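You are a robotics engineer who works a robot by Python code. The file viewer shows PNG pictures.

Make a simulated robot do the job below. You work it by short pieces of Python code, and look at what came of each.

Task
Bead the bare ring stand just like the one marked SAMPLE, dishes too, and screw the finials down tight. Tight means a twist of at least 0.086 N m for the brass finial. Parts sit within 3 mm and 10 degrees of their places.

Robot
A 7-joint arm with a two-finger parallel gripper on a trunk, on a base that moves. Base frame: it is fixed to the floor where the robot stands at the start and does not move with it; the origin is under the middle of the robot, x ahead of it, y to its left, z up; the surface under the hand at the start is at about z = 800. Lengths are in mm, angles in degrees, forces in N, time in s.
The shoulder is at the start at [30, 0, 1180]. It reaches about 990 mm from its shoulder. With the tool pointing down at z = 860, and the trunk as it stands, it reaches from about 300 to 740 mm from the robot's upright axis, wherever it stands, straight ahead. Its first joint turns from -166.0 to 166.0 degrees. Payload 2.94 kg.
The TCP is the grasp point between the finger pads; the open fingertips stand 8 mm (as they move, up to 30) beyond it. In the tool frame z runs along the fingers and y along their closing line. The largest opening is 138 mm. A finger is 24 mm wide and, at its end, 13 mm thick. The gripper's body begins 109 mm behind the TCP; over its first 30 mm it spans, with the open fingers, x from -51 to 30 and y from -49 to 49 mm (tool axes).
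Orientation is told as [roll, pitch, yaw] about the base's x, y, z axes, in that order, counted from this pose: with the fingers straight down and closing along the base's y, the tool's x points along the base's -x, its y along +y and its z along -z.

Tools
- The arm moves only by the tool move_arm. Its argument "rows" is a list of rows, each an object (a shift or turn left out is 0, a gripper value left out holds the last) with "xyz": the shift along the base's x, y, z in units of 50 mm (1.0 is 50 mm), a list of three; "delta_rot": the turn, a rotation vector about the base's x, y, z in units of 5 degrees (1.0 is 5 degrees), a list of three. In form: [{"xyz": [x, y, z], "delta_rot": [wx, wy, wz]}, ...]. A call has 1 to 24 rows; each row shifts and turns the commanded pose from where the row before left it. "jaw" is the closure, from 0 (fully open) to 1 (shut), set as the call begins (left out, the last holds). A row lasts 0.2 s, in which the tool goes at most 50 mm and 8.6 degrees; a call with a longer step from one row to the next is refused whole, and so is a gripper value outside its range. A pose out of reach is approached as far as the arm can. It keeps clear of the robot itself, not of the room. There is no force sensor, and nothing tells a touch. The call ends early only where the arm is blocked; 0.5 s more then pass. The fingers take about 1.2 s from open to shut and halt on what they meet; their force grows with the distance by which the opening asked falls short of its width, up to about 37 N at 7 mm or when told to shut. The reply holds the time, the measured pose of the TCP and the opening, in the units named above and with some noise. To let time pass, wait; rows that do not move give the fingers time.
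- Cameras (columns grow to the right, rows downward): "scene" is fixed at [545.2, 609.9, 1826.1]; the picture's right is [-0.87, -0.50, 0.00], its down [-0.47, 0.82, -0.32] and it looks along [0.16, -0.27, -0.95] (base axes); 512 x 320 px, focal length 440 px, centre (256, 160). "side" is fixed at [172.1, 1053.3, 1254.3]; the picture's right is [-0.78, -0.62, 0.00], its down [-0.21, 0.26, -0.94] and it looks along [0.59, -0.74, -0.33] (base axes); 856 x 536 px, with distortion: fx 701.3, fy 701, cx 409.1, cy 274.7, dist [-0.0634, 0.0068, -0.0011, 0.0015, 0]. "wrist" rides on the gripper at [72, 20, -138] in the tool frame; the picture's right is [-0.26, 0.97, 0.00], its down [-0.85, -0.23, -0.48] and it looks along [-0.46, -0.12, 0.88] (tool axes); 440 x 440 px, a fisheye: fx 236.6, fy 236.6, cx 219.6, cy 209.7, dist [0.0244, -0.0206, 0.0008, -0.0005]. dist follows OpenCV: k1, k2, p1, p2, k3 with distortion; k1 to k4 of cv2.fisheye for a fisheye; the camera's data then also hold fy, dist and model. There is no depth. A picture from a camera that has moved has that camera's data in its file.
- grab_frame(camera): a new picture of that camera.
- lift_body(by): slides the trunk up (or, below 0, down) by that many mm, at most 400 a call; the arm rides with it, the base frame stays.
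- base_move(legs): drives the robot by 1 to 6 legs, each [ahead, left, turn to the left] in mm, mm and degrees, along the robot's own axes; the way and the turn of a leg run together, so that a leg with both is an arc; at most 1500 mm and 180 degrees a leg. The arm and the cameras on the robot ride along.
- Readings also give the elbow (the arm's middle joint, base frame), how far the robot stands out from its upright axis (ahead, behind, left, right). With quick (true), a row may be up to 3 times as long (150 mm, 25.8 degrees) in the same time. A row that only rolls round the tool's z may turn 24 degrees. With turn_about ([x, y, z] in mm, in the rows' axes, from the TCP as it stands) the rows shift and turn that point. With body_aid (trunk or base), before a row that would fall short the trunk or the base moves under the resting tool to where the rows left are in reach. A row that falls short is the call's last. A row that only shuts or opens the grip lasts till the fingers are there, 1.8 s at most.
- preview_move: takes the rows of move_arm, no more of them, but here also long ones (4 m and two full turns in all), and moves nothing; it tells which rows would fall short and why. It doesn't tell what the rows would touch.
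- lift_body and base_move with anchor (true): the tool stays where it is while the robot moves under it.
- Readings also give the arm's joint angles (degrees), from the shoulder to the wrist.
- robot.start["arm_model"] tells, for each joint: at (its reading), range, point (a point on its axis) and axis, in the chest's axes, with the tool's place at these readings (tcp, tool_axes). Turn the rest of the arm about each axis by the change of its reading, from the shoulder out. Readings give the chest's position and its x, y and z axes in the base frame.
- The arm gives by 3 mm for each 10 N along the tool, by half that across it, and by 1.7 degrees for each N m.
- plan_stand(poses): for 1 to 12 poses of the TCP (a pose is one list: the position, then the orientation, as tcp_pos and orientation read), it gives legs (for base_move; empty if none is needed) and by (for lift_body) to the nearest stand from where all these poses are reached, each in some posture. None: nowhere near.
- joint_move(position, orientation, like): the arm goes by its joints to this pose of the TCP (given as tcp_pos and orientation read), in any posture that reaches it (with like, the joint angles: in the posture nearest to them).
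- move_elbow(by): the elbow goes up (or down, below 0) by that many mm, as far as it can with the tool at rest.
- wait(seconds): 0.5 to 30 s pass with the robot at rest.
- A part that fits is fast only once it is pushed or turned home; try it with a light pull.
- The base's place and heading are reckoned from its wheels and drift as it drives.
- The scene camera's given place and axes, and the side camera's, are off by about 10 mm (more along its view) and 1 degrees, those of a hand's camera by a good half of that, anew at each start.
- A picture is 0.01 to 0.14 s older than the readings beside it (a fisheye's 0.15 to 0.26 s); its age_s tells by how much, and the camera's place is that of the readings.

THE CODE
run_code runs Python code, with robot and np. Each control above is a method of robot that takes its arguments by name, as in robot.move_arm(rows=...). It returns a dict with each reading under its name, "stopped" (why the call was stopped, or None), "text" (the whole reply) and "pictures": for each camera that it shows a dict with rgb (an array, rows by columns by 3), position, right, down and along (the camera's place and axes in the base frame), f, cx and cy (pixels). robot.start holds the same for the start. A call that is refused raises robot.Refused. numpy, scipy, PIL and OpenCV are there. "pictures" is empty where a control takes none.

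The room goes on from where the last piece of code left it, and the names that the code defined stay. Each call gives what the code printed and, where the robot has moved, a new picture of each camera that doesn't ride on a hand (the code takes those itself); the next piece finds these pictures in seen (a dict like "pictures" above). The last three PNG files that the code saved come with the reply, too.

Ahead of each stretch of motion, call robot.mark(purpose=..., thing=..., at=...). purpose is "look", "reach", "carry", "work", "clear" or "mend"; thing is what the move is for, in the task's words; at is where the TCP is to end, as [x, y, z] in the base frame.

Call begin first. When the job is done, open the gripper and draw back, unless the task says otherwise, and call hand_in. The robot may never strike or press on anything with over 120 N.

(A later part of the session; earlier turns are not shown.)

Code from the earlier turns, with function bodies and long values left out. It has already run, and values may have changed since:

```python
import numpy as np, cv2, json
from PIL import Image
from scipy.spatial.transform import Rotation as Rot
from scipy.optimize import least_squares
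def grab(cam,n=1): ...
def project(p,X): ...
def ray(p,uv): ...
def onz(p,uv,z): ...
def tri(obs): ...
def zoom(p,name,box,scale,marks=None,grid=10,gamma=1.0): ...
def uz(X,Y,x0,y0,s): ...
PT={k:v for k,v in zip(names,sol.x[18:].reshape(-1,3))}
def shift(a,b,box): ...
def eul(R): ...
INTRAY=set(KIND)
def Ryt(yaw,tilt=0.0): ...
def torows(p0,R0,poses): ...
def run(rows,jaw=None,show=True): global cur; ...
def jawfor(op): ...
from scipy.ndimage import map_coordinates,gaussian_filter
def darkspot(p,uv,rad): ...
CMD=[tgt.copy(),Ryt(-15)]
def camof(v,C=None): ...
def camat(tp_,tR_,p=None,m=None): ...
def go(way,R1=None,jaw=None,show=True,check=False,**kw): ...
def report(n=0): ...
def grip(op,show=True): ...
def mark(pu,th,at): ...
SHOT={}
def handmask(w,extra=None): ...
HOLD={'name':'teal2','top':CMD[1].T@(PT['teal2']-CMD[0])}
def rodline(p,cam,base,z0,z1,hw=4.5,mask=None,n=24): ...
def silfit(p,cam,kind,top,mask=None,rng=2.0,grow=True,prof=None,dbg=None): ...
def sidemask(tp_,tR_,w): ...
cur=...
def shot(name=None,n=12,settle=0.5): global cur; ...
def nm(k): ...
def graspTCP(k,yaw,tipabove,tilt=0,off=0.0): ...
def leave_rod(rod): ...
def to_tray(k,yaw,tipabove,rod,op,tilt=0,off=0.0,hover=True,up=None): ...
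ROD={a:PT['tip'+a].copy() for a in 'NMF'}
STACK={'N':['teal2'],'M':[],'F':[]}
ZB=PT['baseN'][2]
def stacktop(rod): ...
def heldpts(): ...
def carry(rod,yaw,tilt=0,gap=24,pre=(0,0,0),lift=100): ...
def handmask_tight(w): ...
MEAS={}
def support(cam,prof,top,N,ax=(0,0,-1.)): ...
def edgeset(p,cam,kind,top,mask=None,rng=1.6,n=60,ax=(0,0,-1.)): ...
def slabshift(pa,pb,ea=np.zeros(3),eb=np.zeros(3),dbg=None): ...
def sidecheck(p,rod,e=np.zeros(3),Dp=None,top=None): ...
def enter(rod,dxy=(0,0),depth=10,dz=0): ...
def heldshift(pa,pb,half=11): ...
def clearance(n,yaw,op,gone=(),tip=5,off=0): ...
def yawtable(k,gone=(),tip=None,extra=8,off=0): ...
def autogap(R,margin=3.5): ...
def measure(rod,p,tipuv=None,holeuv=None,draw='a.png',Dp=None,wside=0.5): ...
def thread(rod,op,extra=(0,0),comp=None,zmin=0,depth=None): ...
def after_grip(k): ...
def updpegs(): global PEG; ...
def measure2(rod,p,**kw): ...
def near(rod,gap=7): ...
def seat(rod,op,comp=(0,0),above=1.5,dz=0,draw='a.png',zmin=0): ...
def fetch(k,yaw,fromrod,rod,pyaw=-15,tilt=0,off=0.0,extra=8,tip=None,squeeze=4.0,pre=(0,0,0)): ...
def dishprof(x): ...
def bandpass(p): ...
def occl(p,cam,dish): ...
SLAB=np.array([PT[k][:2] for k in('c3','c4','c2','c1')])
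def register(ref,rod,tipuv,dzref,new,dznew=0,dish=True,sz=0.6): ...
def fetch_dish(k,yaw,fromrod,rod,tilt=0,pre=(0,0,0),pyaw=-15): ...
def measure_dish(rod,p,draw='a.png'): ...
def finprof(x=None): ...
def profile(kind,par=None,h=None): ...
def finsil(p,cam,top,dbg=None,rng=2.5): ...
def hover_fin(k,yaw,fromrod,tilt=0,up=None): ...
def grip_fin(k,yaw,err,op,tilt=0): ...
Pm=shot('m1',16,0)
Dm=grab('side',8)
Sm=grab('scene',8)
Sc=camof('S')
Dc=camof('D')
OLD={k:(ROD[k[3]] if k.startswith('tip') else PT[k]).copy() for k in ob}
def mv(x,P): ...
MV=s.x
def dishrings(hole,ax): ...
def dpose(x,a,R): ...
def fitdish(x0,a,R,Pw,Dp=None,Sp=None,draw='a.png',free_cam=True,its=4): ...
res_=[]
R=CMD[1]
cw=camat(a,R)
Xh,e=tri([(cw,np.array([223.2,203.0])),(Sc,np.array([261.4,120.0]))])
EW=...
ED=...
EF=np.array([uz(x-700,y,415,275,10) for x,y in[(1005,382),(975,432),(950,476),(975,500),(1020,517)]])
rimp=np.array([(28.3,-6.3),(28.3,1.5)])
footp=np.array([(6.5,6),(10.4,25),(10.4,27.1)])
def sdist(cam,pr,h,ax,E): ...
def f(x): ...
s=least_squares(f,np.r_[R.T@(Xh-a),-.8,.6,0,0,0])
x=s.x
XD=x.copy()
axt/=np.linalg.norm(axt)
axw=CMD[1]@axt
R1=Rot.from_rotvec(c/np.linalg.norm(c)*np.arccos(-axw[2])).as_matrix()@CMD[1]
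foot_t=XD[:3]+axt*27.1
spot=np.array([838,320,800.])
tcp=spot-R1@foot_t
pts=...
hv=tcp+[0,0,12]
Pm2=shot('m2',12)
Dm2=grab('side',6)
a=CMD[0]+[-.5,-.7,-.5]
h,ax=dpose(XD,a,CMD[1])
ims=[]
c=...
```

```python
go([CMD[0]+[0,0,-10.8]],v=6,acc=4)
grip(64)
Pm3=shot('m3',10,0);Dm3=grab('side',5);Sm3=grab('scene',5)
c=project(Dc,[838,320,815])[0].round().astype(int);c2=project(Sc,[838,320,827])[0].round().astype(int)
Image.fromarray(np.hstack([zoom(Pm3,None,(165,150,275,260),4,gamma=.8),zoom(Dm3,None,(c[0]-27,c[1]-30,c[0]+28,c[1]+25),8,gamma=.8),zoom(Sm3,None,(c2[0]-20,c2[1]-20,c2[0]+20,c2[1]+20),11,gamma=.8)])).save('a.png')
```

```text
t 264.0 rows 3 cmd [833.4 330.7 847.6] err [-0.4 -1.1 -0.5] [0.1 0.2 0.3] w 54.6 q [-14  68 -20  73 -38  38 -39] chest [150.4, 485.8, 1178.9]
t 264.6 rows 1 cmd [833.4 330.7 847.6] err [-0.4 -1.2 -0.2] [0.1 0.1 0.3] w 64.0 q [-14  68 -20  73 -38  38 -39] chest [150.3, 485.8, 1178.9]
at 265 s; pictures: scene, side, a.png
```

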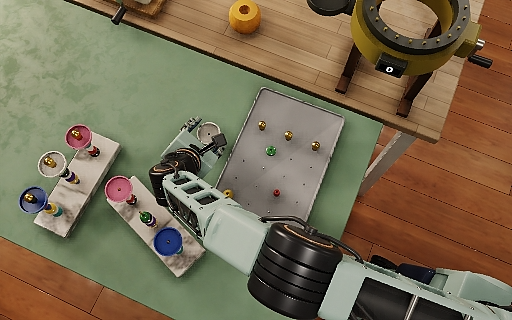

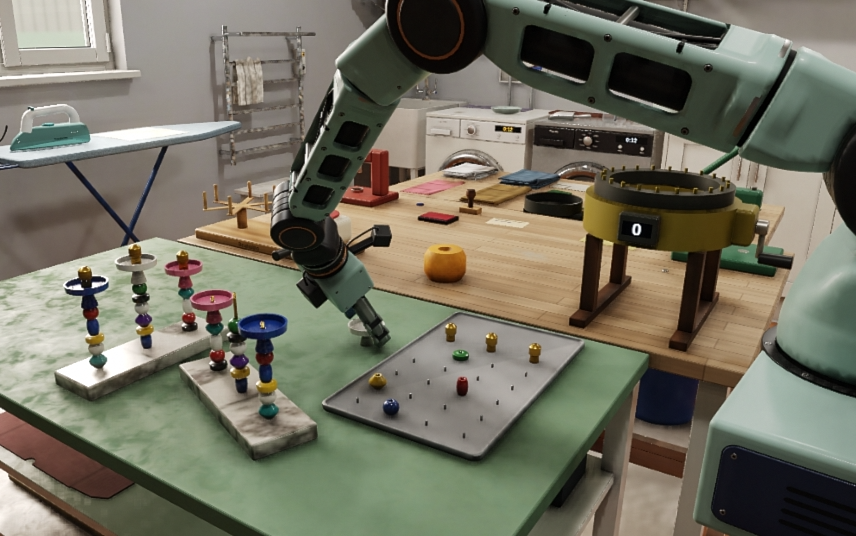

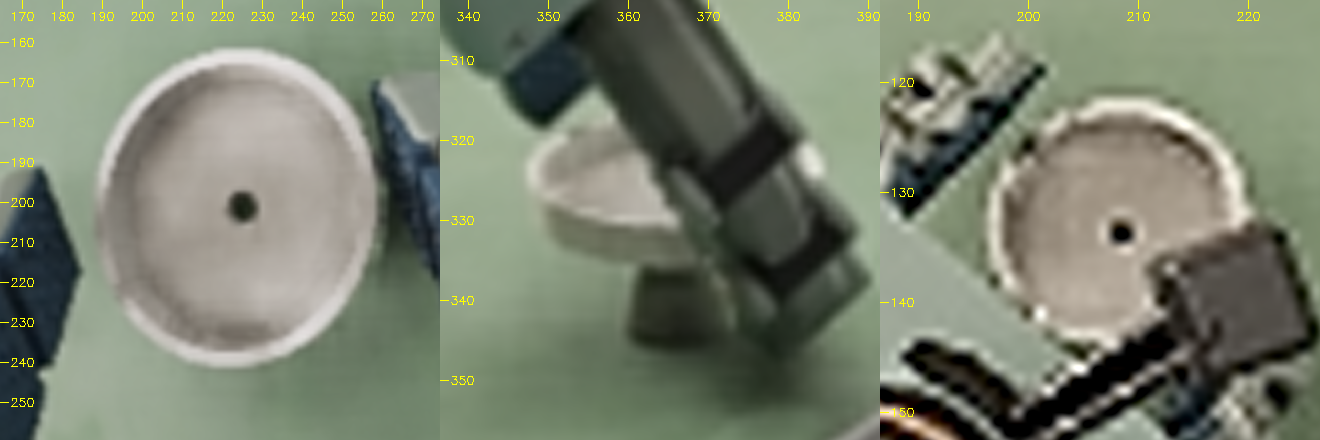

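```python
a=CMD[0]+[-.5,-.9,-.4]
Xh,e=tri([(camat(a,CMD[1]),darkspot(Pm3,(225,201),6)[0]),(Sc,darkspot(Sm3,(208.4,133.6),2.5)[0])]);print(Xh.round(1),e)
ZT=800.3;PT['whiteD']=np.r_[onz(camat(a,CMD[1]),darkspot(Pm3,(225,201),6)[0],ZT+27.1)[0]]
g=np.r_[PT['whiteD'][:2],ZT+22+29.2];hv=g+[0,0,33];p1=CMD[0]-CMD[1][:,2]*58
mark('mend','white dish',g)
go([p1,hv+[0,0,14],hv],Ryt(25),jaw=jawfor(68),rad=[(16,16),(16,12)],rot=(40,-6),v=24,acc=9,check=True)
P=shot('p_whiteD2',12);cam=camat(CMD[0]+[0,0,-.4],CMD[1]);uv,dia=darkspot(P,project(cam,PT['whiteD'])[0],5.5);w=onz(cam,uv,ZT+27.1)[0]
print('dish at',w.round(2),'expected',PT['whiteD'].round(2),dia);assert np.linalg.norm(w-PT['whiteD'])<3.5
g=np.r_[w[:2],g[2]+.3];go([np.r_[g[:2],CMD[0][2]-12],g],rad=8,v=20,acc=8)
grip(53.2)
G=shot('g_whiteD2',12,0);a=CMD[0]+[0,0,-.2];cam=camat(a,CMD[1]);uv,dia=darkspot(G,project(cam,w)[0],5.5);top=CMD[1].T@(onz(cam,uv,ZT+27.1)[0]-a);print('top',top.round(2),uv)
HOLD.update(name='whiteD',top=top,uv=uv,R=CMD[1].copy(),G=G,w=cur['width'],ax=np.array([0,0,1.]))
zoom(G,'g.png',(160,140,280,255),4,gamma=.8,marks=project(cam,np.vstack(dishrings(a+CMD[1]@top,np.array([0,0,-1.])))[::2]),grid=0)
```

```text
[834.1 319.7 830. ] [array([-0.1, -0.1]), array([-0.,  0.])]
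t 267.5 rows 12 cmd [835.2 319.  884.5] err [-0.3 -3.  -0.8] [ 0.2 -0.  -0.2] w 68.4 q [ 15  68   1  48  -1  64 -39] chest [150.3, 485.5, 1178.9]
dish at [835.11 320.52 827.4 ] expected [835.23 319.01 827.4 ] 5.2484846
t 269.2 rows 4 cmd [835.1 320.5 851.8] err [-0.8 -0.9  0.1] [ 0.1 -0.  -0.1] w 68.4 q [ 14  71   1  48  -1  61 -39] chest [150.3, 485.8, 1178.9]
t 269.7 rows 1 cmd [835.1 320.5 851.8] err [-0.8 -1.   0.1] [ 0.1 -0.  -0.1] w 56.3 q [ 14  71   1  48  -1  61 -39] chest [150.3, 485.7, 1178.9]
top [ 0.42 -0.81 24.2 ] [218.25899163 196.59693685]
at 270 s; pictures: scene, side, g.png
```

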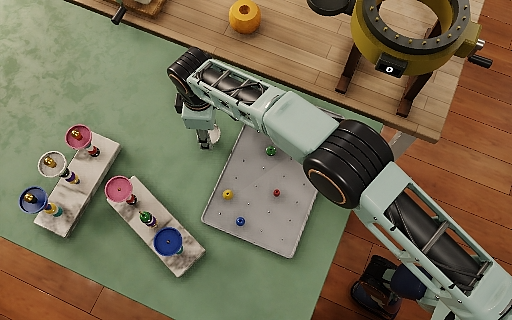

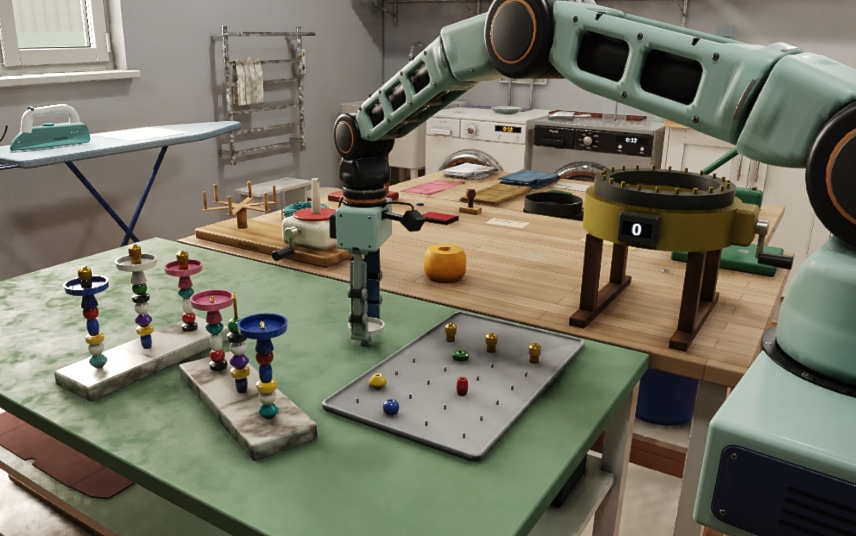

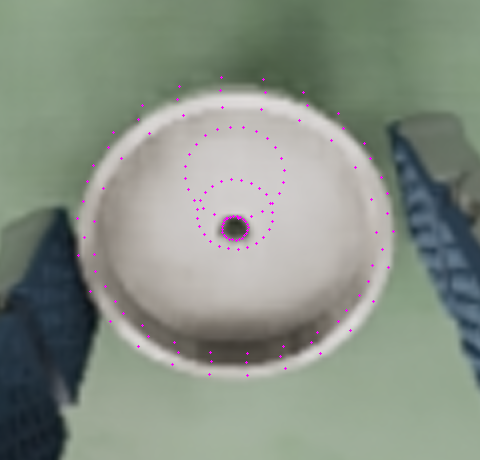

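```python
RODOLD={a_:OLD['tip'+a_].copy() for a_ in 'NMF'};RODNEW=ROD
def register(ref,rod,tipuv,dzref,new,dznew=0,dish=True,sz=0.6):
    global ROD
    ROD=RODOLD
    try:
        a,R=ref['cmd'];a=a+[0,0,dzref];tw=onz(camat(a,R),tipuv,ROD[rod][2])[0];a=a-(tw-ROD[rod]);cr=camat(a,R);mr=occl(ref,cr,False)
    finally: ROD=RODNEW
    mn=occl(new,camat(*new['cmd']),dish)
    V,U=np.nonzero(mr==0);uv=np.c_[U,V].astype(float);dn=ray(cr,uv)[:,2]<-.3;uv=uv[dn]
    Xs=onz(cr,uv,ZB);Xf=onz(cr,uv,0);Xt=onz(cr,uv,800);poly=SLAB.astype(np.float32).reshape(-1,1,2)
    near_=(Xs[:,0]>690)&(Xs[:,0]<970)&(Xs[:,1]>540)&(Xs[:,1]<660);ins=np.zeros(len(uv),bool)
    ins[near_]=[cv2.pointPolygonTest(poly,(float(x),float(y)),True)>-3 for x,y in Xs[near_,:2]]
    cn=camat(*new['cmd']);Xt2=cn['position']+(Xf-cn['position'])*(1-800/cn['position'][2])
    fl=(Xt[:,1]>715+0.1*(Xt[:,0]-420))&(Xt2[:,1]>715+0.1*(Xt2[:,0]-420))&(Xf[:,1]<1500)&(Xf[:,0]<1350)&(Xf[:,0]>100)
    X=np.vstack([Xs[ins],Xf[fl]]);u0=np.vstack([uv[ins],uv[fl]]);grp=np.r_[np.zeros(ins.sum()),np.ones(fl.sum())]
    def moved(X,grp,dl):
        Y=X.copy();Y[grp==0]=RODNEW[rod]+(X[grp==0]-RODOLD[rod])@Rot.from_euler('z',MV[2]+dl,degrees=True).as_matrix().T;return Y
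    un=project(cn,moved(X,grp,0));ok=(un.min(1)>3)&(un.max(1)<436);ok[ok]=mn[un[ok,1].round().astype(int),un[ok,0].round().astype(int)]==0
    X,u0,grp=X[ok],u0[ok],grp[ok];I0=bandpass(ref)[u0[:,1].astype(int),u0[:,0].astype(int)];B=bandpass(new);cp,cR=new['cmd']
    def f(d):
        u=project(camat(cp+d[:3],Rot.from_rotvec(np.radians(d[3:6])).as_matrix()@cR),moved(X,grp,d[6]))
        return np.r_[(map_coordinates(B,[u[:,1],u[:,0]],order=1,mode='nearest')-I0)/.03,d[:2]/5*3,(d[2]-dznew)/sz*3,d[3:6]/.4*3,d[6]*3]
    s=least_squares(f,np.r_[0,0,dznew,0,0,0.,0],loss='soft_l1',x_scale=[1,1,1,.2,.2,.2,.5],jac=lambda d:np.stack([(f(d+e)-f(d-e))/(2*e.sum()) for e in np.diag([.1,.1,.2,.03,.03,.03,.05])],1))
    d=s.x;Rn=Rot.from_rotvec(np.radians(d[3:6])).as_matrix()@cR
    cc=[float(np.corrcoef(s.fun[:len(I0)][grp==g_]*.03+I0[grp==g_],I0[grp==g_])[0,1].round(2)) for g_ in(0,1)]
    return d[:6],camat(cp+d[:3],Rn),(int((grp==0).sum()),int(grp.sum()),cc,round(d[6],2))
HOLD['top'][1]=0.05;HOLD['uv']=project(camat(np.zeros(3),np.eye(3)),HOLD['top'])[0]
R=Ryt(-28);hv=ROD['M']+[0,0,9]-R@heldpts()[1]+[.7,.9,0]
mark('mend','white dish',np.r_[hv[:2],stacktop('M')+51.5])
via=hv+[0,0,16];go([np.r_[CMD[0][:2],via[2]-35],via,hv],R,rad=[(100,70),(60,16)],rot=(30,-20),slow=[(0,8,8),(-25,0,12)],check=True)
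H=shot('h_whiteD2',14);measure_dish('M',H)
L,nr=rodline(MEAS['Dp'],Dc,ROD['M'],926,948,n=15);print('side rod line',len(L),np.median(L[:,1]).round(2) if len(L) else None)
```

```text
t 272.7 rows 13 cmd [ 831.1  567.7 1017.6] err [-1.3  0.6 -1.1] [-0.1  0.3  0. ] w 56.3 q [-11  54  -8  54   7  72  32] chest [150.4, 485.9, 1178.9]
reg [-2.11  0.54 -1.22  0.02  0.23 -0.12] spread [0.25 0.46 0.68] (2534, 7556, [0.98, 0.98], np.float64(-0.41))
hole [219.6  196.55] grip [219.39 196.32] dia 5.8 shift since grip [1.34 0.05] sil [-0.17  1.03] -0.67
along/lateral: hole 1.99 -0.15 sil 1.16 -0.01 move [ 1.38 -1.45] axis [-0.004  0.    -1.   ] gap 7.8
side rod line 11 -0.07
at 273 s; pictures: scene, side, a.png
```

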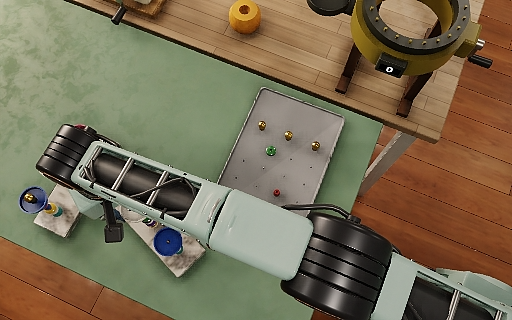

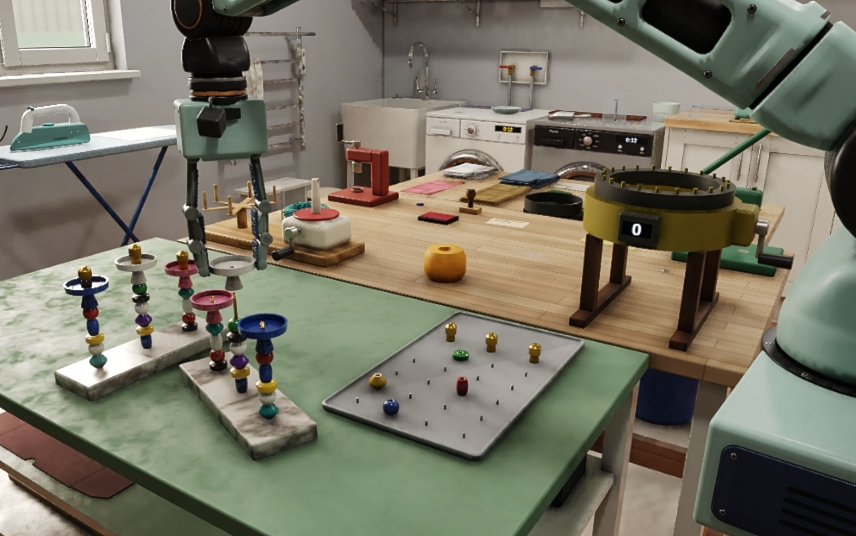

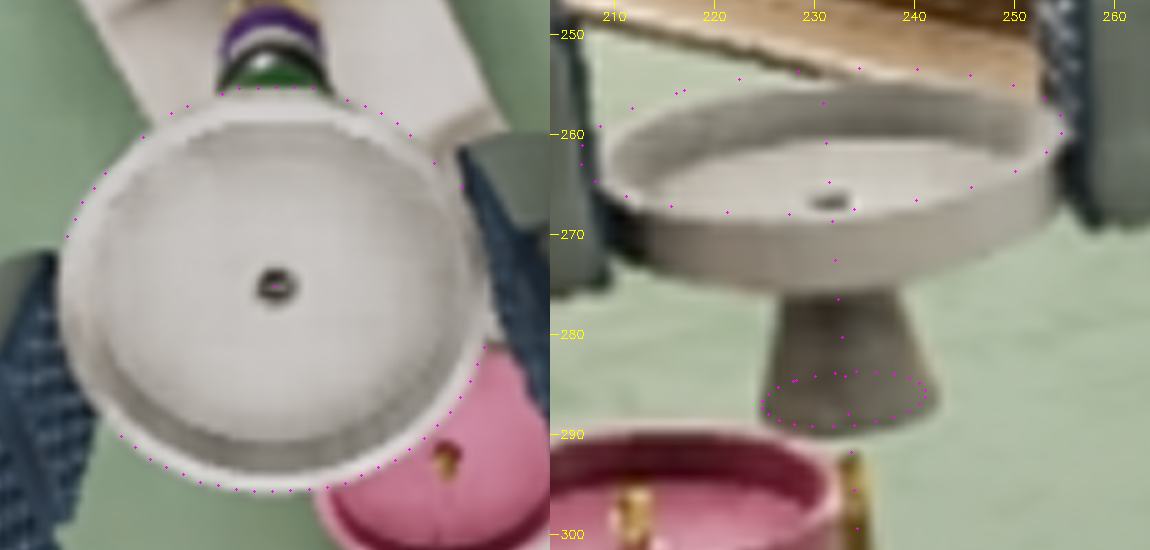

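```python
MEAS['off']=np.array([1.3,-1.05]);MEAS['dz']=-1.6
I=enter('M',MEAS['off'],dz=MEAS['dz']);hs=heldshift(MEAS['H'],I);print('shift in grip',hs);assert np.abs(hs).max()<0.9
seat('M',68,dz=MEAS['dz'],above=1.0,draw='s.png')
def hover_fin(k,yaw,fromrod,op,tilt=0,up=None):
    to_tray(k,yaw,11.5-12*np.sin(np.radians(tilt)),fromrod,op,tilt=tilt,up=up)
    P=shot('p_'+k,14);assert abs(cur['width']-op)<2
    dz=-0.3;cam=camat(CMD[0]+[0,0,dz],CMD[1]);dbg=[];w,s=finsil(P,cam,PT[k]+[.5,.8,0],dbg,3)
    err=np.r_[(PT[k]-w)[:2],dz];print('err by finial',err.round(2),'grow %.2f'%s[1],s[2].round(2))
    c=project(cam,w)[0].round().astype(int);zoom(P,'g.png',(c[0]-22,c[1]-26,c[0]+22,c[1]+16),9,gamma=.8,marks=dbg[0],grid=0)
    return err
B=SHOT['r_whiteD'];assert abs(cur['width']-68)<1.5
err=hover_fin('fin1',60,'M',68)
```

```text
t 274.5 rows 4 cmd [ 832.4  566.6 1000.2] err [-0.5 -0.  -0.3] [0.1 0.2 0. ] w 56.3 q [-11  56  -8  54   7  71  32] chest [150.3, 485.8, 1178.9]
shift in grip [-0.43 -0.42]
t 275.3 rows 3 cmd [832.4 566.6 974.2] err [-1.4  1.2  2.2] [0.2 0.1 0.1] w 56.3 q [-11  57  -8  56   7  68  32] chest [149.8, 485.9, 1179.0]
spring back [ 0.9 -1.6 -2. ] w 68.1
t 279.6 rows 15 cmd [734.6 233.9 881. ] err [-1.1 -2.2 -1.3] [-0.1  0.   0.2] w 68.1 q [ 30  56  10  74 -11  50 -78] chest [150.3, 485.8, 1178.9]
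err by finial [-2.05 -2.87 -0.3 ] grow 0.27 [0.09 0.11]
at 280 s; pictures: scene, side, s.png, g.png
```

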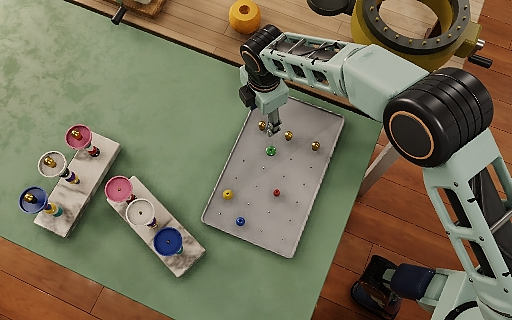

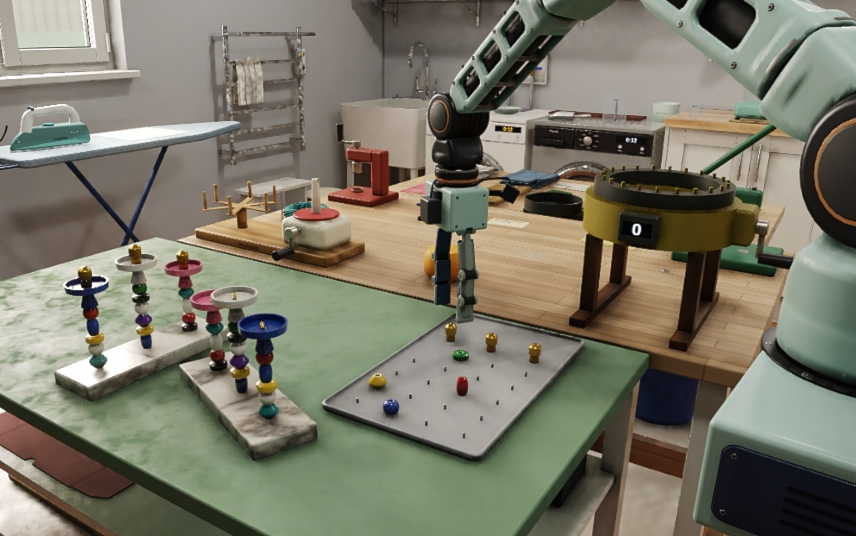

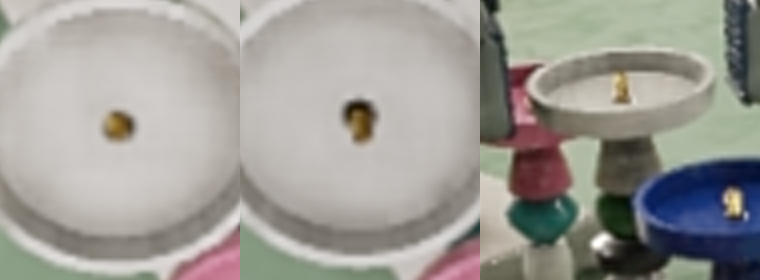

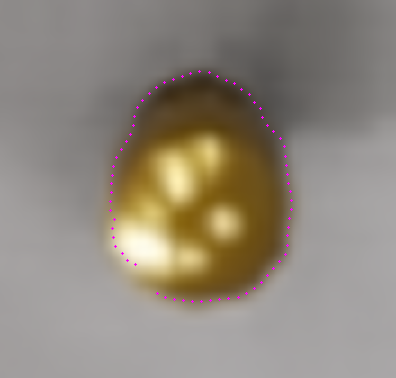

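```python
def grip_fin(k,yaw,err,op,tilt=0):
    g,R=graspTCP(k,yaw,11.5-12*np.sin(np.radians(tilt)),tilt,0);g=g-err
    mark('reach',nm(k),g);go([np.r_[g[:2],CMD[0][2]-14],g],jaw=jawfor(26),rad=10,v=16,acc=8);grip(op)
    G=shot('g_'+k,14,0.5);INTRAY.discard(k);a=CMD[0]+err+[0,0,.2];cam=camat(a,R);dbg=[];w,s=finsil(G,cam,PT[k],dbg)
    top=R.T@(w-a);print('top in tool',top.round(2),'grow %.2f'%s[1],s[2].round(2),'w',cur['width']);top[1]=0.05
    HOLD.update(name=k,top=top,uv=project(cam,w)[0],R=R,G=G,w=cur['width'],ax=R.T@np.array([0,0,-1.]))
    zoom(G,'a.png',(197,182,243,228),9,gamma=.8,marks=dbg[0])
err=np.array([-1.85,-2.7,-0.8])
grip_fin('fin1',60,err,13.0)
```

```text
t 281.3 rows 4 cmd [736.4 236.6 843.6] err [-1.2 -0.  -1. ] [-0.1  0.   0.2] w 26.3 q [ 29  61  10  73 -11  47 -78] chest [150.3, 485.8, 1178.9]
t 282.0 rows 1 cmd [736.4 236.6 843.6] err [-1.1  0.2 -0.1] [-0.1  0.   0.2] w 18.2 q [ 29  60  10  73 -11  47 -78] chest [150.3, 485.8, 1178.9]
top in tool [ 0.99 -0.17 11.18] grow 0.30 [0.25 0.14] w 18.2
at 283 s; pictures: scene, side, a.png
```

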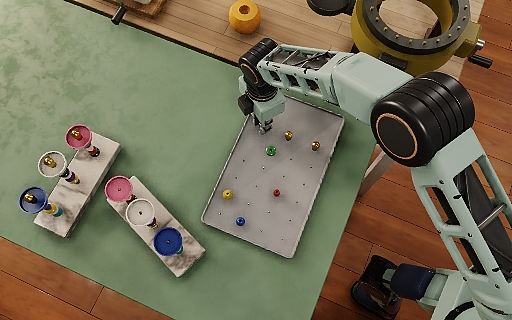

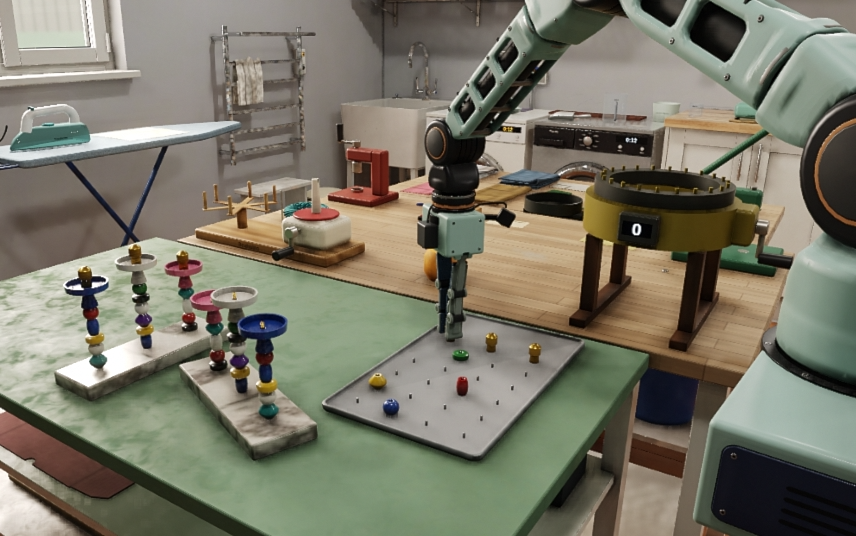

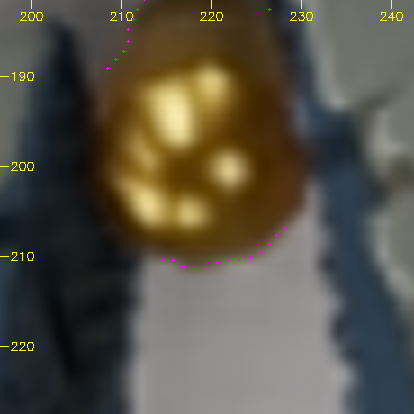

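```python
def measure_fin(rod,p,tipuv=None,draw='a.png',Dp=None):
    cp,cR=p['cmd'];Dp=grab('side',5) if Dp is None else Dp;cd=camof('D');top,bot=heldpts();t0=cp+cR@top
    dbs=[];d,gr,sd=silfit(Dp,cd,'fin',t0,sidemask(cp,cR,p['w']),rng=2.5,dbg=dbs,grow=False)
    v_=t0-cd['position'];left=np.array([-v_[1],v_[0],0]);left/=np.linalg.norm(left)
    J=np.c_[(project(cd,t0+left)-project(cd,t0))[0],(project(cd,t0+[0,0,1])-project(cd,t0))[0]];x=np.linalg.solve(J,d)
    sidewant=-((t0+x[0]*left-ROD[rod])@left);dz=float(np.clip(x[1],-2,2))*.9
    cam=camat(cp+[0,0,dz],cR);dbg=[];w,s=finsil(p,cam,t0+[0,0,dz],dbg)
    t1=project(cam,ROD[rod])[0];dirv=t1-project(cam,ROD[rod]-[0,0,20])[0];dirv/=np.linalg.norm(dirv)
    if tipuv is None: tipuv=t1
    tipw=onz(cam,tipuv,ROD[rod][2])[0];off=(tipw-w)[:2];v=(ROD[rod]-cam['position'])[:2];v/=np.linalg.norm(v);rt=np.array([-v[1],v[0]])
    print('finial in tool',(cR.T@(w-cp-[0,0,dz])).round(2),'tip',np.round(tipuv,2),'pred',t1.round(2),'along %.2f lateral %.2f'%(off@v,off@rt),'| side wants %.2f (wrist %.2f) dz %.2f'%(sidewant,off@left[:2],x[1]),'move',off.round(2),'v',v.round(2),'left',left.round(2))
    if draw:
        c=np.round((t1+project(cam,w)[0])/2).astype(int)
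        im=zoom(p,None,(c[0]-20,c[1]-26,c[0]+20,c[1]+24),12,gamma=.8,marks=np.array([tipuv]+list(dbg[0])),grid=5)
        u=project(cd,ROD[rod])[0].round().astype(int)
        mk=np.vstack([project(cd,np.array([np.r_[ROD[rod][:2],z] for z in np.arange(ROD[rod][2]-10,ROD[rod][2]+60,5)])),dbs[0]])
        Image.fromarray(np.hstack([im,zoom(Dp,None,(u[0]-22,u[1]-48,u[0]+20,u[1]+12),10,gamma=.8,marks=mk,grid=5)])).save(draw)
    MEAS.update(off=off,dz=dz,cam=cam,H=p,v=v,rt=rt,Dp=Dp,left=left[:2],fin=cR.T@(w-cp-[0,0,dz]));return off
carry('N',168,gap=autogap(Ryt(168),5),pre=(-1,-.8,-.8))
H=shot('h_fin1',14);measure_fin('N',H)
```

```text
t 286.7 rows 19 cmd [ 753.1  589.3 1017.7] err [ 0.5 -0.7  0.3] [ 0.2  0.2 -0.1] w 18.2 q [  12   45   36   79  -28   65 -140] chest [150.4, 485.7, 1178.7]
finial in tool [ 0.93 -0.21 11.18] tip [220.14 174.75] pred [220.14 174.75] along 0.45 lateral 1.39 | side wants -1.52 (wrist -1.45) dz -0.66 move [-1.   -1.06] v [-0.91  0.42] left [0.63 0.78 0.  ]
at 287 s; pictures: scene, side, a.png
```

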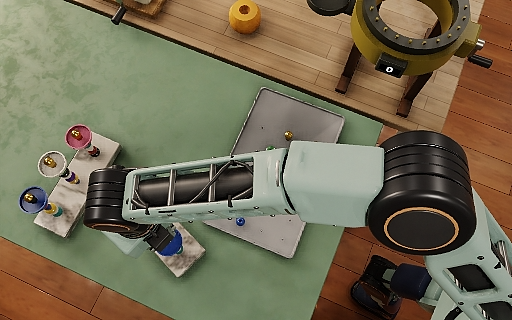

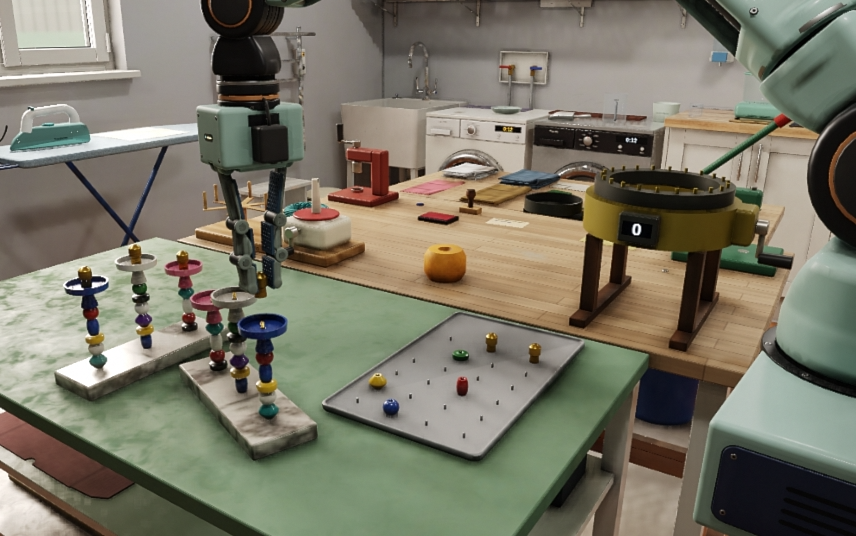

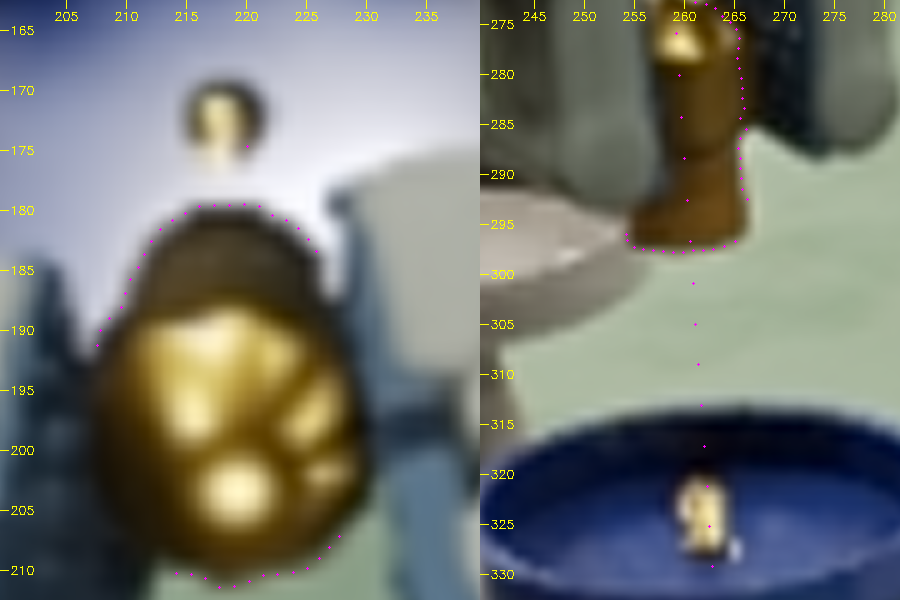

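```python
def yawlag(pa,pb):
    """turn of the hand between two shots less the commanded turn (deg), and its shift, from the whole picture"""
    m=(handmask(max(pa['w'],pb['w']))==0);yy,xx=np.mgrid[:440,:440];m&=(np.hypot(xx-220,yy-212)<228)&(np.hypot(xx-219,yy-196)>50)&(xx>6)&(xx<433)&(yy>6)
    V,U=np.nonzero(m[::2,::2]);uv=np.c_[U,V]*2.;ca=camat(*pa['cmd']);ok=ray(ca,uv)[:,2]<-.35;uv=uv[ok]
    Xt=onz(ca,uv,800);Xf=onz(ca,uv,0);ont=(Xt[:,1]<680+.1*(Xt[:,0]-420))&(Xt[:,0]>490-.1*Xt[:,1]+10);X=np.where(ont[:,None],Xt,Xf)
    keep=np.ones(len(X),bool)
    for z in(820,880,940):
        q=onz(ca,uv,z)[:,:2]-ROD['M'][:2];e=(ROD['F']-ROD['N'])[:2];e/=np.linalg.norm(e);keep&=~((np.abs(q@e)<140)&(np.abs(q@[-e[1],e[0]])<(52 if z==820 else 36)))
    X,uv=X[keep],uv[keep];I0=bandpass(pa)[uv[:,1].astype(int),uv[:,0].astype(int)];B=bandpass(pb);cp,cR=pb['cmd']
    un=project(camat(cp,cR),X).round().astype(int);ok=(un.min(1)>3)&(un.max(1)<436);ok[ok]=m[un[ok,1],un[ok,0]];X,I0=X[ok],I0[ok]
    def f(d):
        u=project(camat(cp+d[:3],Rot.from_rotvec(np.radians(d[3:])).as_matrix()@cR),X)
        return np.r_[(map_coordinates(B,[u[:,1],u[:,0]],order=1,mode='nearest')-I0)/.03,d[:3]/3,d[3:]/1]
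    s=least_squares(f,np.zeros(6),loss='soft_l1',x_scale=[1,1,1,.2,.2,.2],jac=lambda d:np.stack([(f(d+e)-f(d-e))/(2*e.sum()) for e in np.diag([.1,.1,.2,.03,.03,.03])],1))
    return s.x
def sideview(rod,Dp,sc=12):
    u=project(camof('D'),ROD[rod])[0].round().astype(int)
    mk=project(camof('D'),np.array([np.r_[ROD[rod][:2],z] for z in ROD[rod][2]+np.array([-8,0,20.8])]))
    return zoom(Dp,None,(u[0]-20,u[1]-28,u[0]+20,u[1]+14),sc,gamma=.7,marks=mk,grid=5)
off=np.array([-1.1,1.05]);z=ROD['N'][2]-5+heldpts()[1][2]-MEAS['dz']
t=np.r_[CMD[0][:2]+off,z];mark('carry','brass finial',t)
go([np.r_[t[:2],z+18],t],rad=6,v=14,acc=8,slow=[(-9,0,4)])
F1=shot('f1',12);DF1=grab('side',6);report()
print('hand vs hover',yawlag(H,F1).round(2),'in grip',shift(H['rgb'],F1['rgb'],(208,186,230,210)))
Image.fromarray(np.hstack([zoom(F1,None,(198,172,240,214),12,gamma=.8,grid=5),sideview('N',DF1)])).save('a.png')
```

```text
t 288.7 rows 6 cmd [752.  590.4 981.5] err [-0.7  0.3  0.7] [ 0.2  0.2 -0.1] w 18.2 q [  11   48   35   81  -29   60 -139] chest [150.3, 485.8, 1178.7]
t 289.2 rows 0 cmd [752.  590.4 981.5] err [-0.7  0.4  0.7] [ 0.1  0.2 -0.1] w 18.2 q [  11   48   35   81  -29   60 -139] chest [150.3, 485.7, 1178.7]
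hand vs hover [ 0.47 -0.27 -1.05 -0.08  0.07 -0.05] in grip [-0.    0.08]
at 289 s; pictures: scene, side, a.png
```

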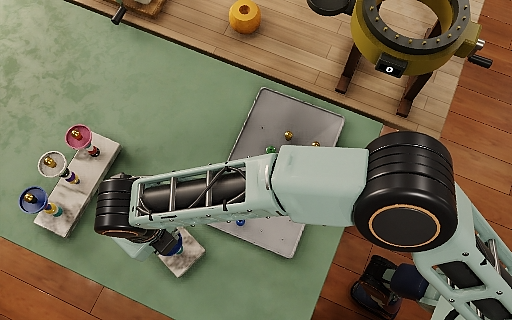

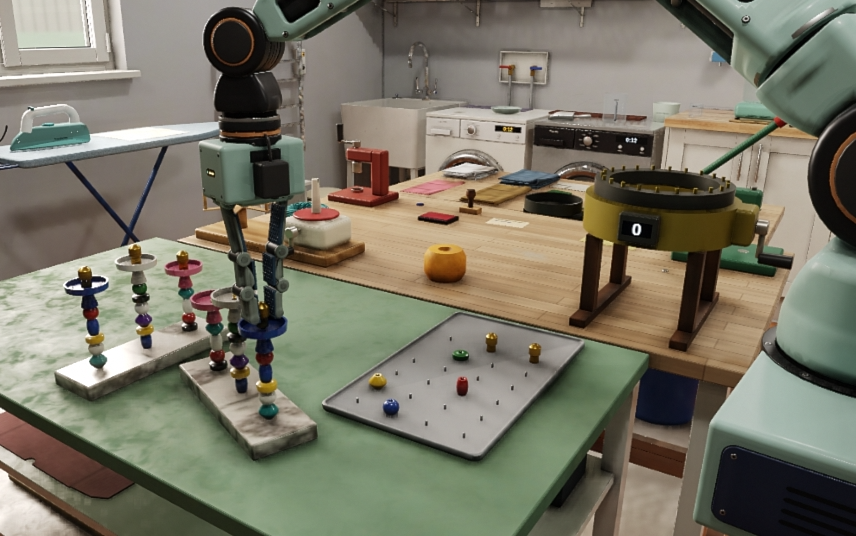

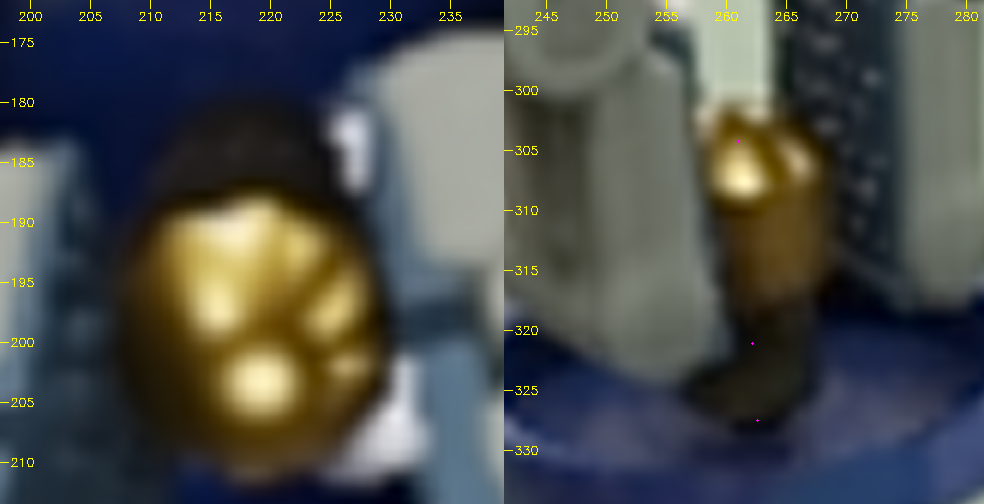

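```python
def handshift(Da,Db,a,R):
    """shift (left, up) in mm of the gripper's body between two side pictures"""
    cd=camof('D');c=a+R@np.array([0,0,-135.]);u=project(cd,c)[0].round().astype(int)
    d=shift(Da['rgb'],Db['rgb'],(u[0]-30,u[1]-22,u[0]+30,u[1]+25));v_=c-cd['position'];left=np.array([-v_[1],v_[0],0]);left/=np.linalg.norm(left);c=c-v_/np.linalg.norm(v_)*35
    J=np.c_[(project(cd,c+left)-project(cd,c))[0],(project(cd,c+[0,0,1])-project(cd,c))[0]];return np.linalg.solve(J,d).round(2)
mark('work','brass finial',CMD[0]-[0,0,3])
go([CMD[0]-[0,0,3]],v=2,acc=2)
F2=shot('f2',12);DF2=grab('side',6)
print('hand moved',handshift(DF1,DF2,*CMD),'wrist',yawlag(F1,F2).round(2),'in grip',shift(F1['rgb'],F2['rgb'],(208,186,230,210)))
Image.fromarray(np.hstack([sideview('N',DF1),sideview('N',DF2)])).save('a.png')
```

```text
t 289.6 rows 2 cmd [752.  590.4 978.5] err [-0.8  0.4  3.7] [ 0.2  0.2 -0.1] w 18.2 q [  11   48   35   81  -29   60 -139] chest [149.8, 485.6, 1178.8]
hand moved [-0.2  -0.13] wrist [ 0.    0.02  2.96  0.02 -0.06 -0.01] in grip [-0.05 -0.01]
at 290 s; pictures: scene, side, a.png
```

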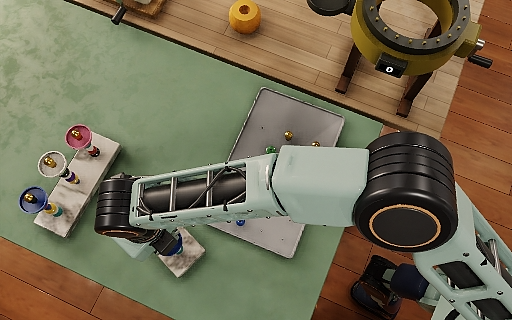

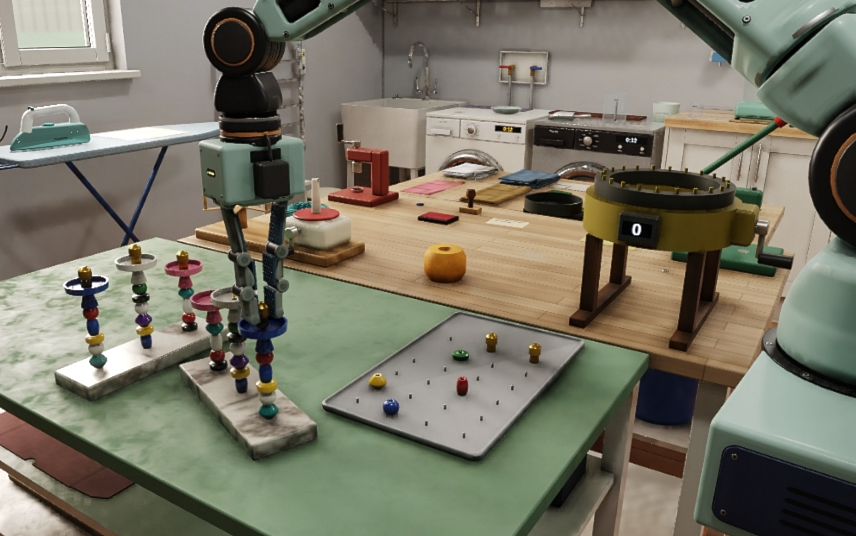

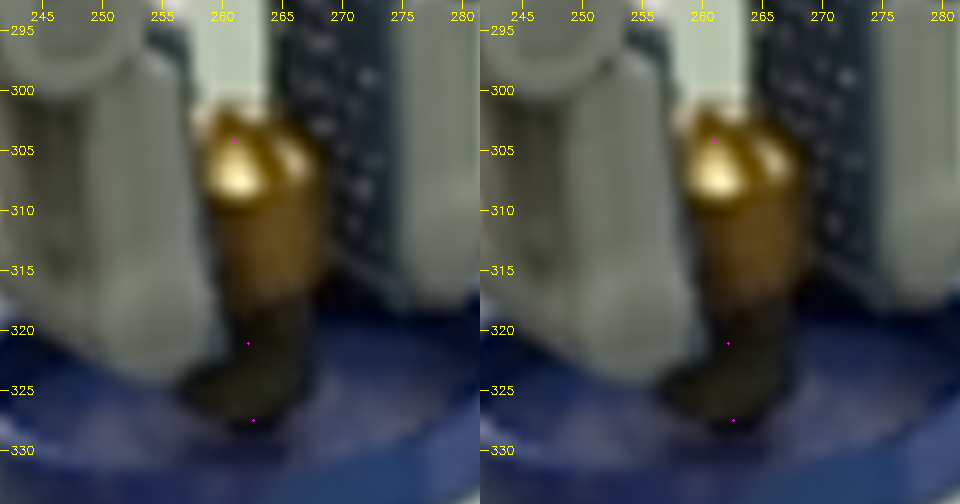

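```python
def twist(deg,pivot_tool,step=20,dz=0,jaw=None,ease=True):
    """turn by deg about the upright through a point that rides with the tool"""
    n=int(np.ceil(abs(deg)/step))
    wts=np.ones(n)
    if ease and n>=3: wts=np.r_[.5,np.ones(n-1),.5]
    fr=np.cumsum(wts)/wts.sum();c=CMD[0]+CMD[1]@np.array(pivot_tool,float);poses=[]
    for f_ in fr:
        Rz=Rot.from_euler('z',deg*f_,degrees=True).as_matrix();poses.append((c+Rz@(CMD[0]-c)+[0,0,dz*f_],Rz@CMD[1]))
    rows=torows(CMD[0],CMD[1],poses)
    for r_ in rows: r_['xyz']=[0.0 if abs(x)<1e-9 else x for x in r_['xyz']];r_['delta_rot'][0]=r_['delta_rot'][1]=0.0
    r=run(rows,jaw,show=False);CMD[0],CMD[1]=poses[-1][0].copy(),poses[-1][1].copy();report(len(rows))
    if r['stopped']: raise RuntimeError('stopped')
PIV=[0.93,0.0,25]
mark('work','brass finial',CMD[0])
try:
    twist(-120,PIV,20)
except robot.Refused as e:
    print('refused',e);twist(-120,PIV,8.4)
F3=shot('f3',12);DF3=grab('side',6);report()
print('wrist',yawlag(F2,F3).round(2),'in grip',shift(F2['rgb'],F3['rgb'],(208,186,230,210)))
Image.fromarray(np.hstack([zoom(F3,None,(198,172,240,214),12,gamma=.8,grid=5),sideview('N',DF3)])).save('a.png')
```

```text
t 292.0 rows 7 cmd [753.5 590.9 978.5] err [ 1.1 -1.1  2.6] [ 0.1 -0.3 -0. ] w 18.2 q [ -5  43   8  81  -7  56 -33] chest [150.3, 485.6, 1178.7]
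t 292.5 rows 0 cmd [753.5 590.9 978.5] err [ 1.1 -1.1  2.6] [ 0.  -0.4 -0. ] w 18.2 q [ -5  43   8  81  -7  56 -33] chest [150.3, 485.6, 1178.7]
wrist [-0.92  0.83  0.93  0.01  0.48  0.24] in grip [-3.45  1.64]
at 292 s; pictures: scene, side, a.png
```

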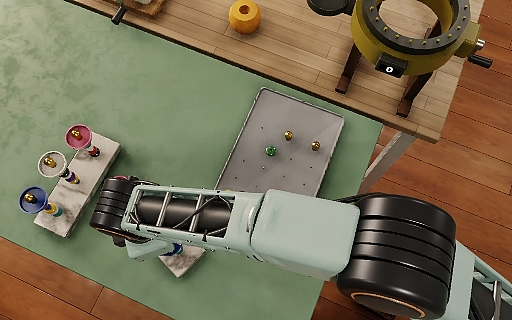

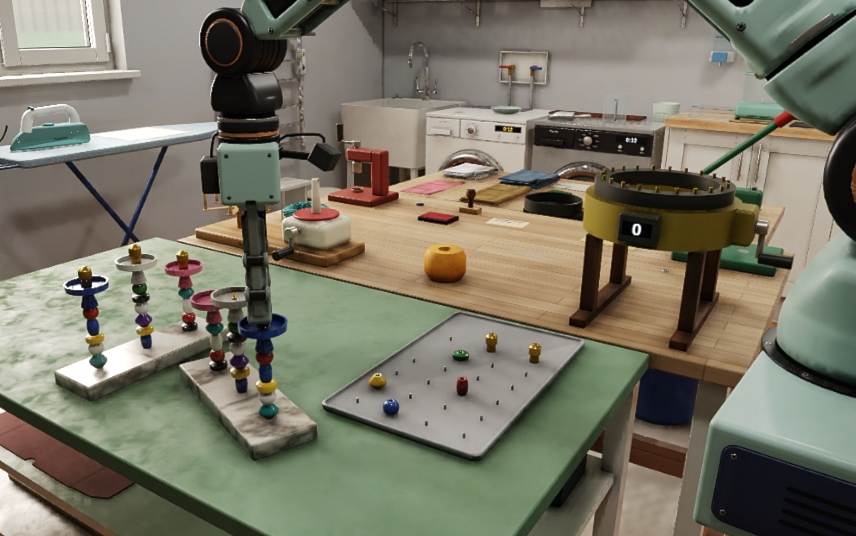

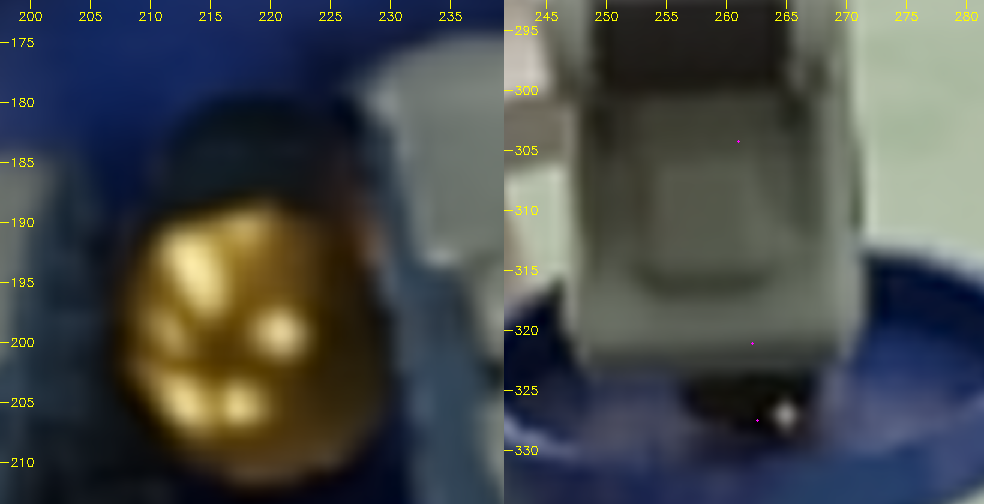

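```python
def flange(Da,Db,a,R):
    cd=camof('D');c=a+R@np.array([0,0,-178.]);u=project(cd,c)[0].round().astype(int)
    f_=lambda D:np.repeat((D['rgb'][:,:,0]-D['rgb'][:,:,2]).clip(0,90)[:,:,None]*2,3,2)
    d=shift(f_(Da),f_(Db),(u[0]-24,u[1]-8,u[0]+24,u[1]+16));v_=c-cd['position'];c=c-v_/np.linalg.norm(v_)*28
    return -d[1]/np.linalg.norm((project(cd,c+[0,0,1])-project(cd,c))[0]),u
print(flange(DF1,DF2,*CMD),flange(DF2,DF3,*CMD))
u=flange(DF2,DF3,*CMD)[1]
Image.fromarray(np.hstack([zoom(D,None,(u[0]-36,u[1]-18,u[0]+36,u[1]+24),7,grid=5) for D in(DF2,DF3)])).save('a.png')
def standshift(Da,Db): return shift(Da['rgb'],Db['rgb'],(174,355,205,395)),shift(Da['rgb'],Db['rgb'],(240,432,322,464))
print(standshift(Dm,DF3))
```

```text
(np.float64(-0.04002983666124968), array([248, 136])) (np.float64(-0.6404773865799949), array([248, 136]))
(array([-0.23, -0.01], dtype=float32), array([-0.05,  0.1 ], dtype=float32))
at 292 s; pictures: a.png
```

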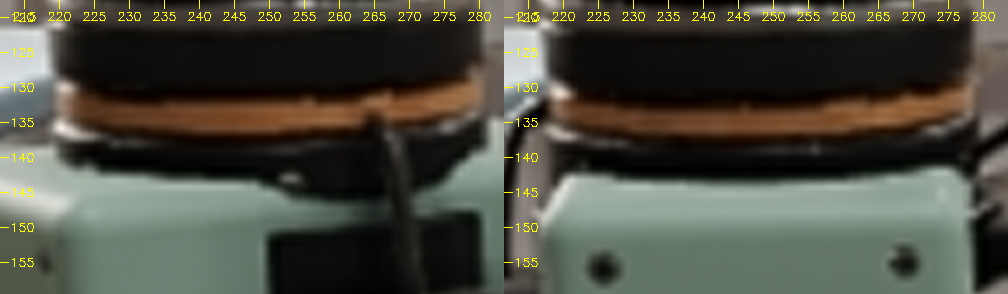

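```python
twist(-200,PIV,22)
F4=shot('f4',12);DF4=grab('side',6);report()
print('sink',flange(DF2,DF4,*CMD)[0].round(2),'stand',standshift(Dm,DF4))
Image.fromarray(np.hstack([zoom(F4,None,(198,172,240,214),12,gamma=.8,grid=5),sideview('N',DF4)])).save('a.png')
```

```text
t 295.0 rows 11 cmd [752.1 589.8 978.5] err [-0.1 -1.6  1.7] [ 0.1 -0.2  0. ] w 18.2 q [-33  48 -36  81  30  60 142] chest [150.1, 485.6, 1178.7]
t 295.5 rows 0 cmd [752.1 589.8 978.5] err [-0.1 -1.6  1.7] [ 0.1 -0.2  0. ] w 18.2 q [-33  48 -36  81  30  60 142] chest [150.1, 485.5, 1178.7]
sink -1.4 stand (array([-0.15, -0.  ], dtype=float32), array([0.2 , 0.26], dtype=float32))
at 295 s; pictures: scene, side, a.png
```

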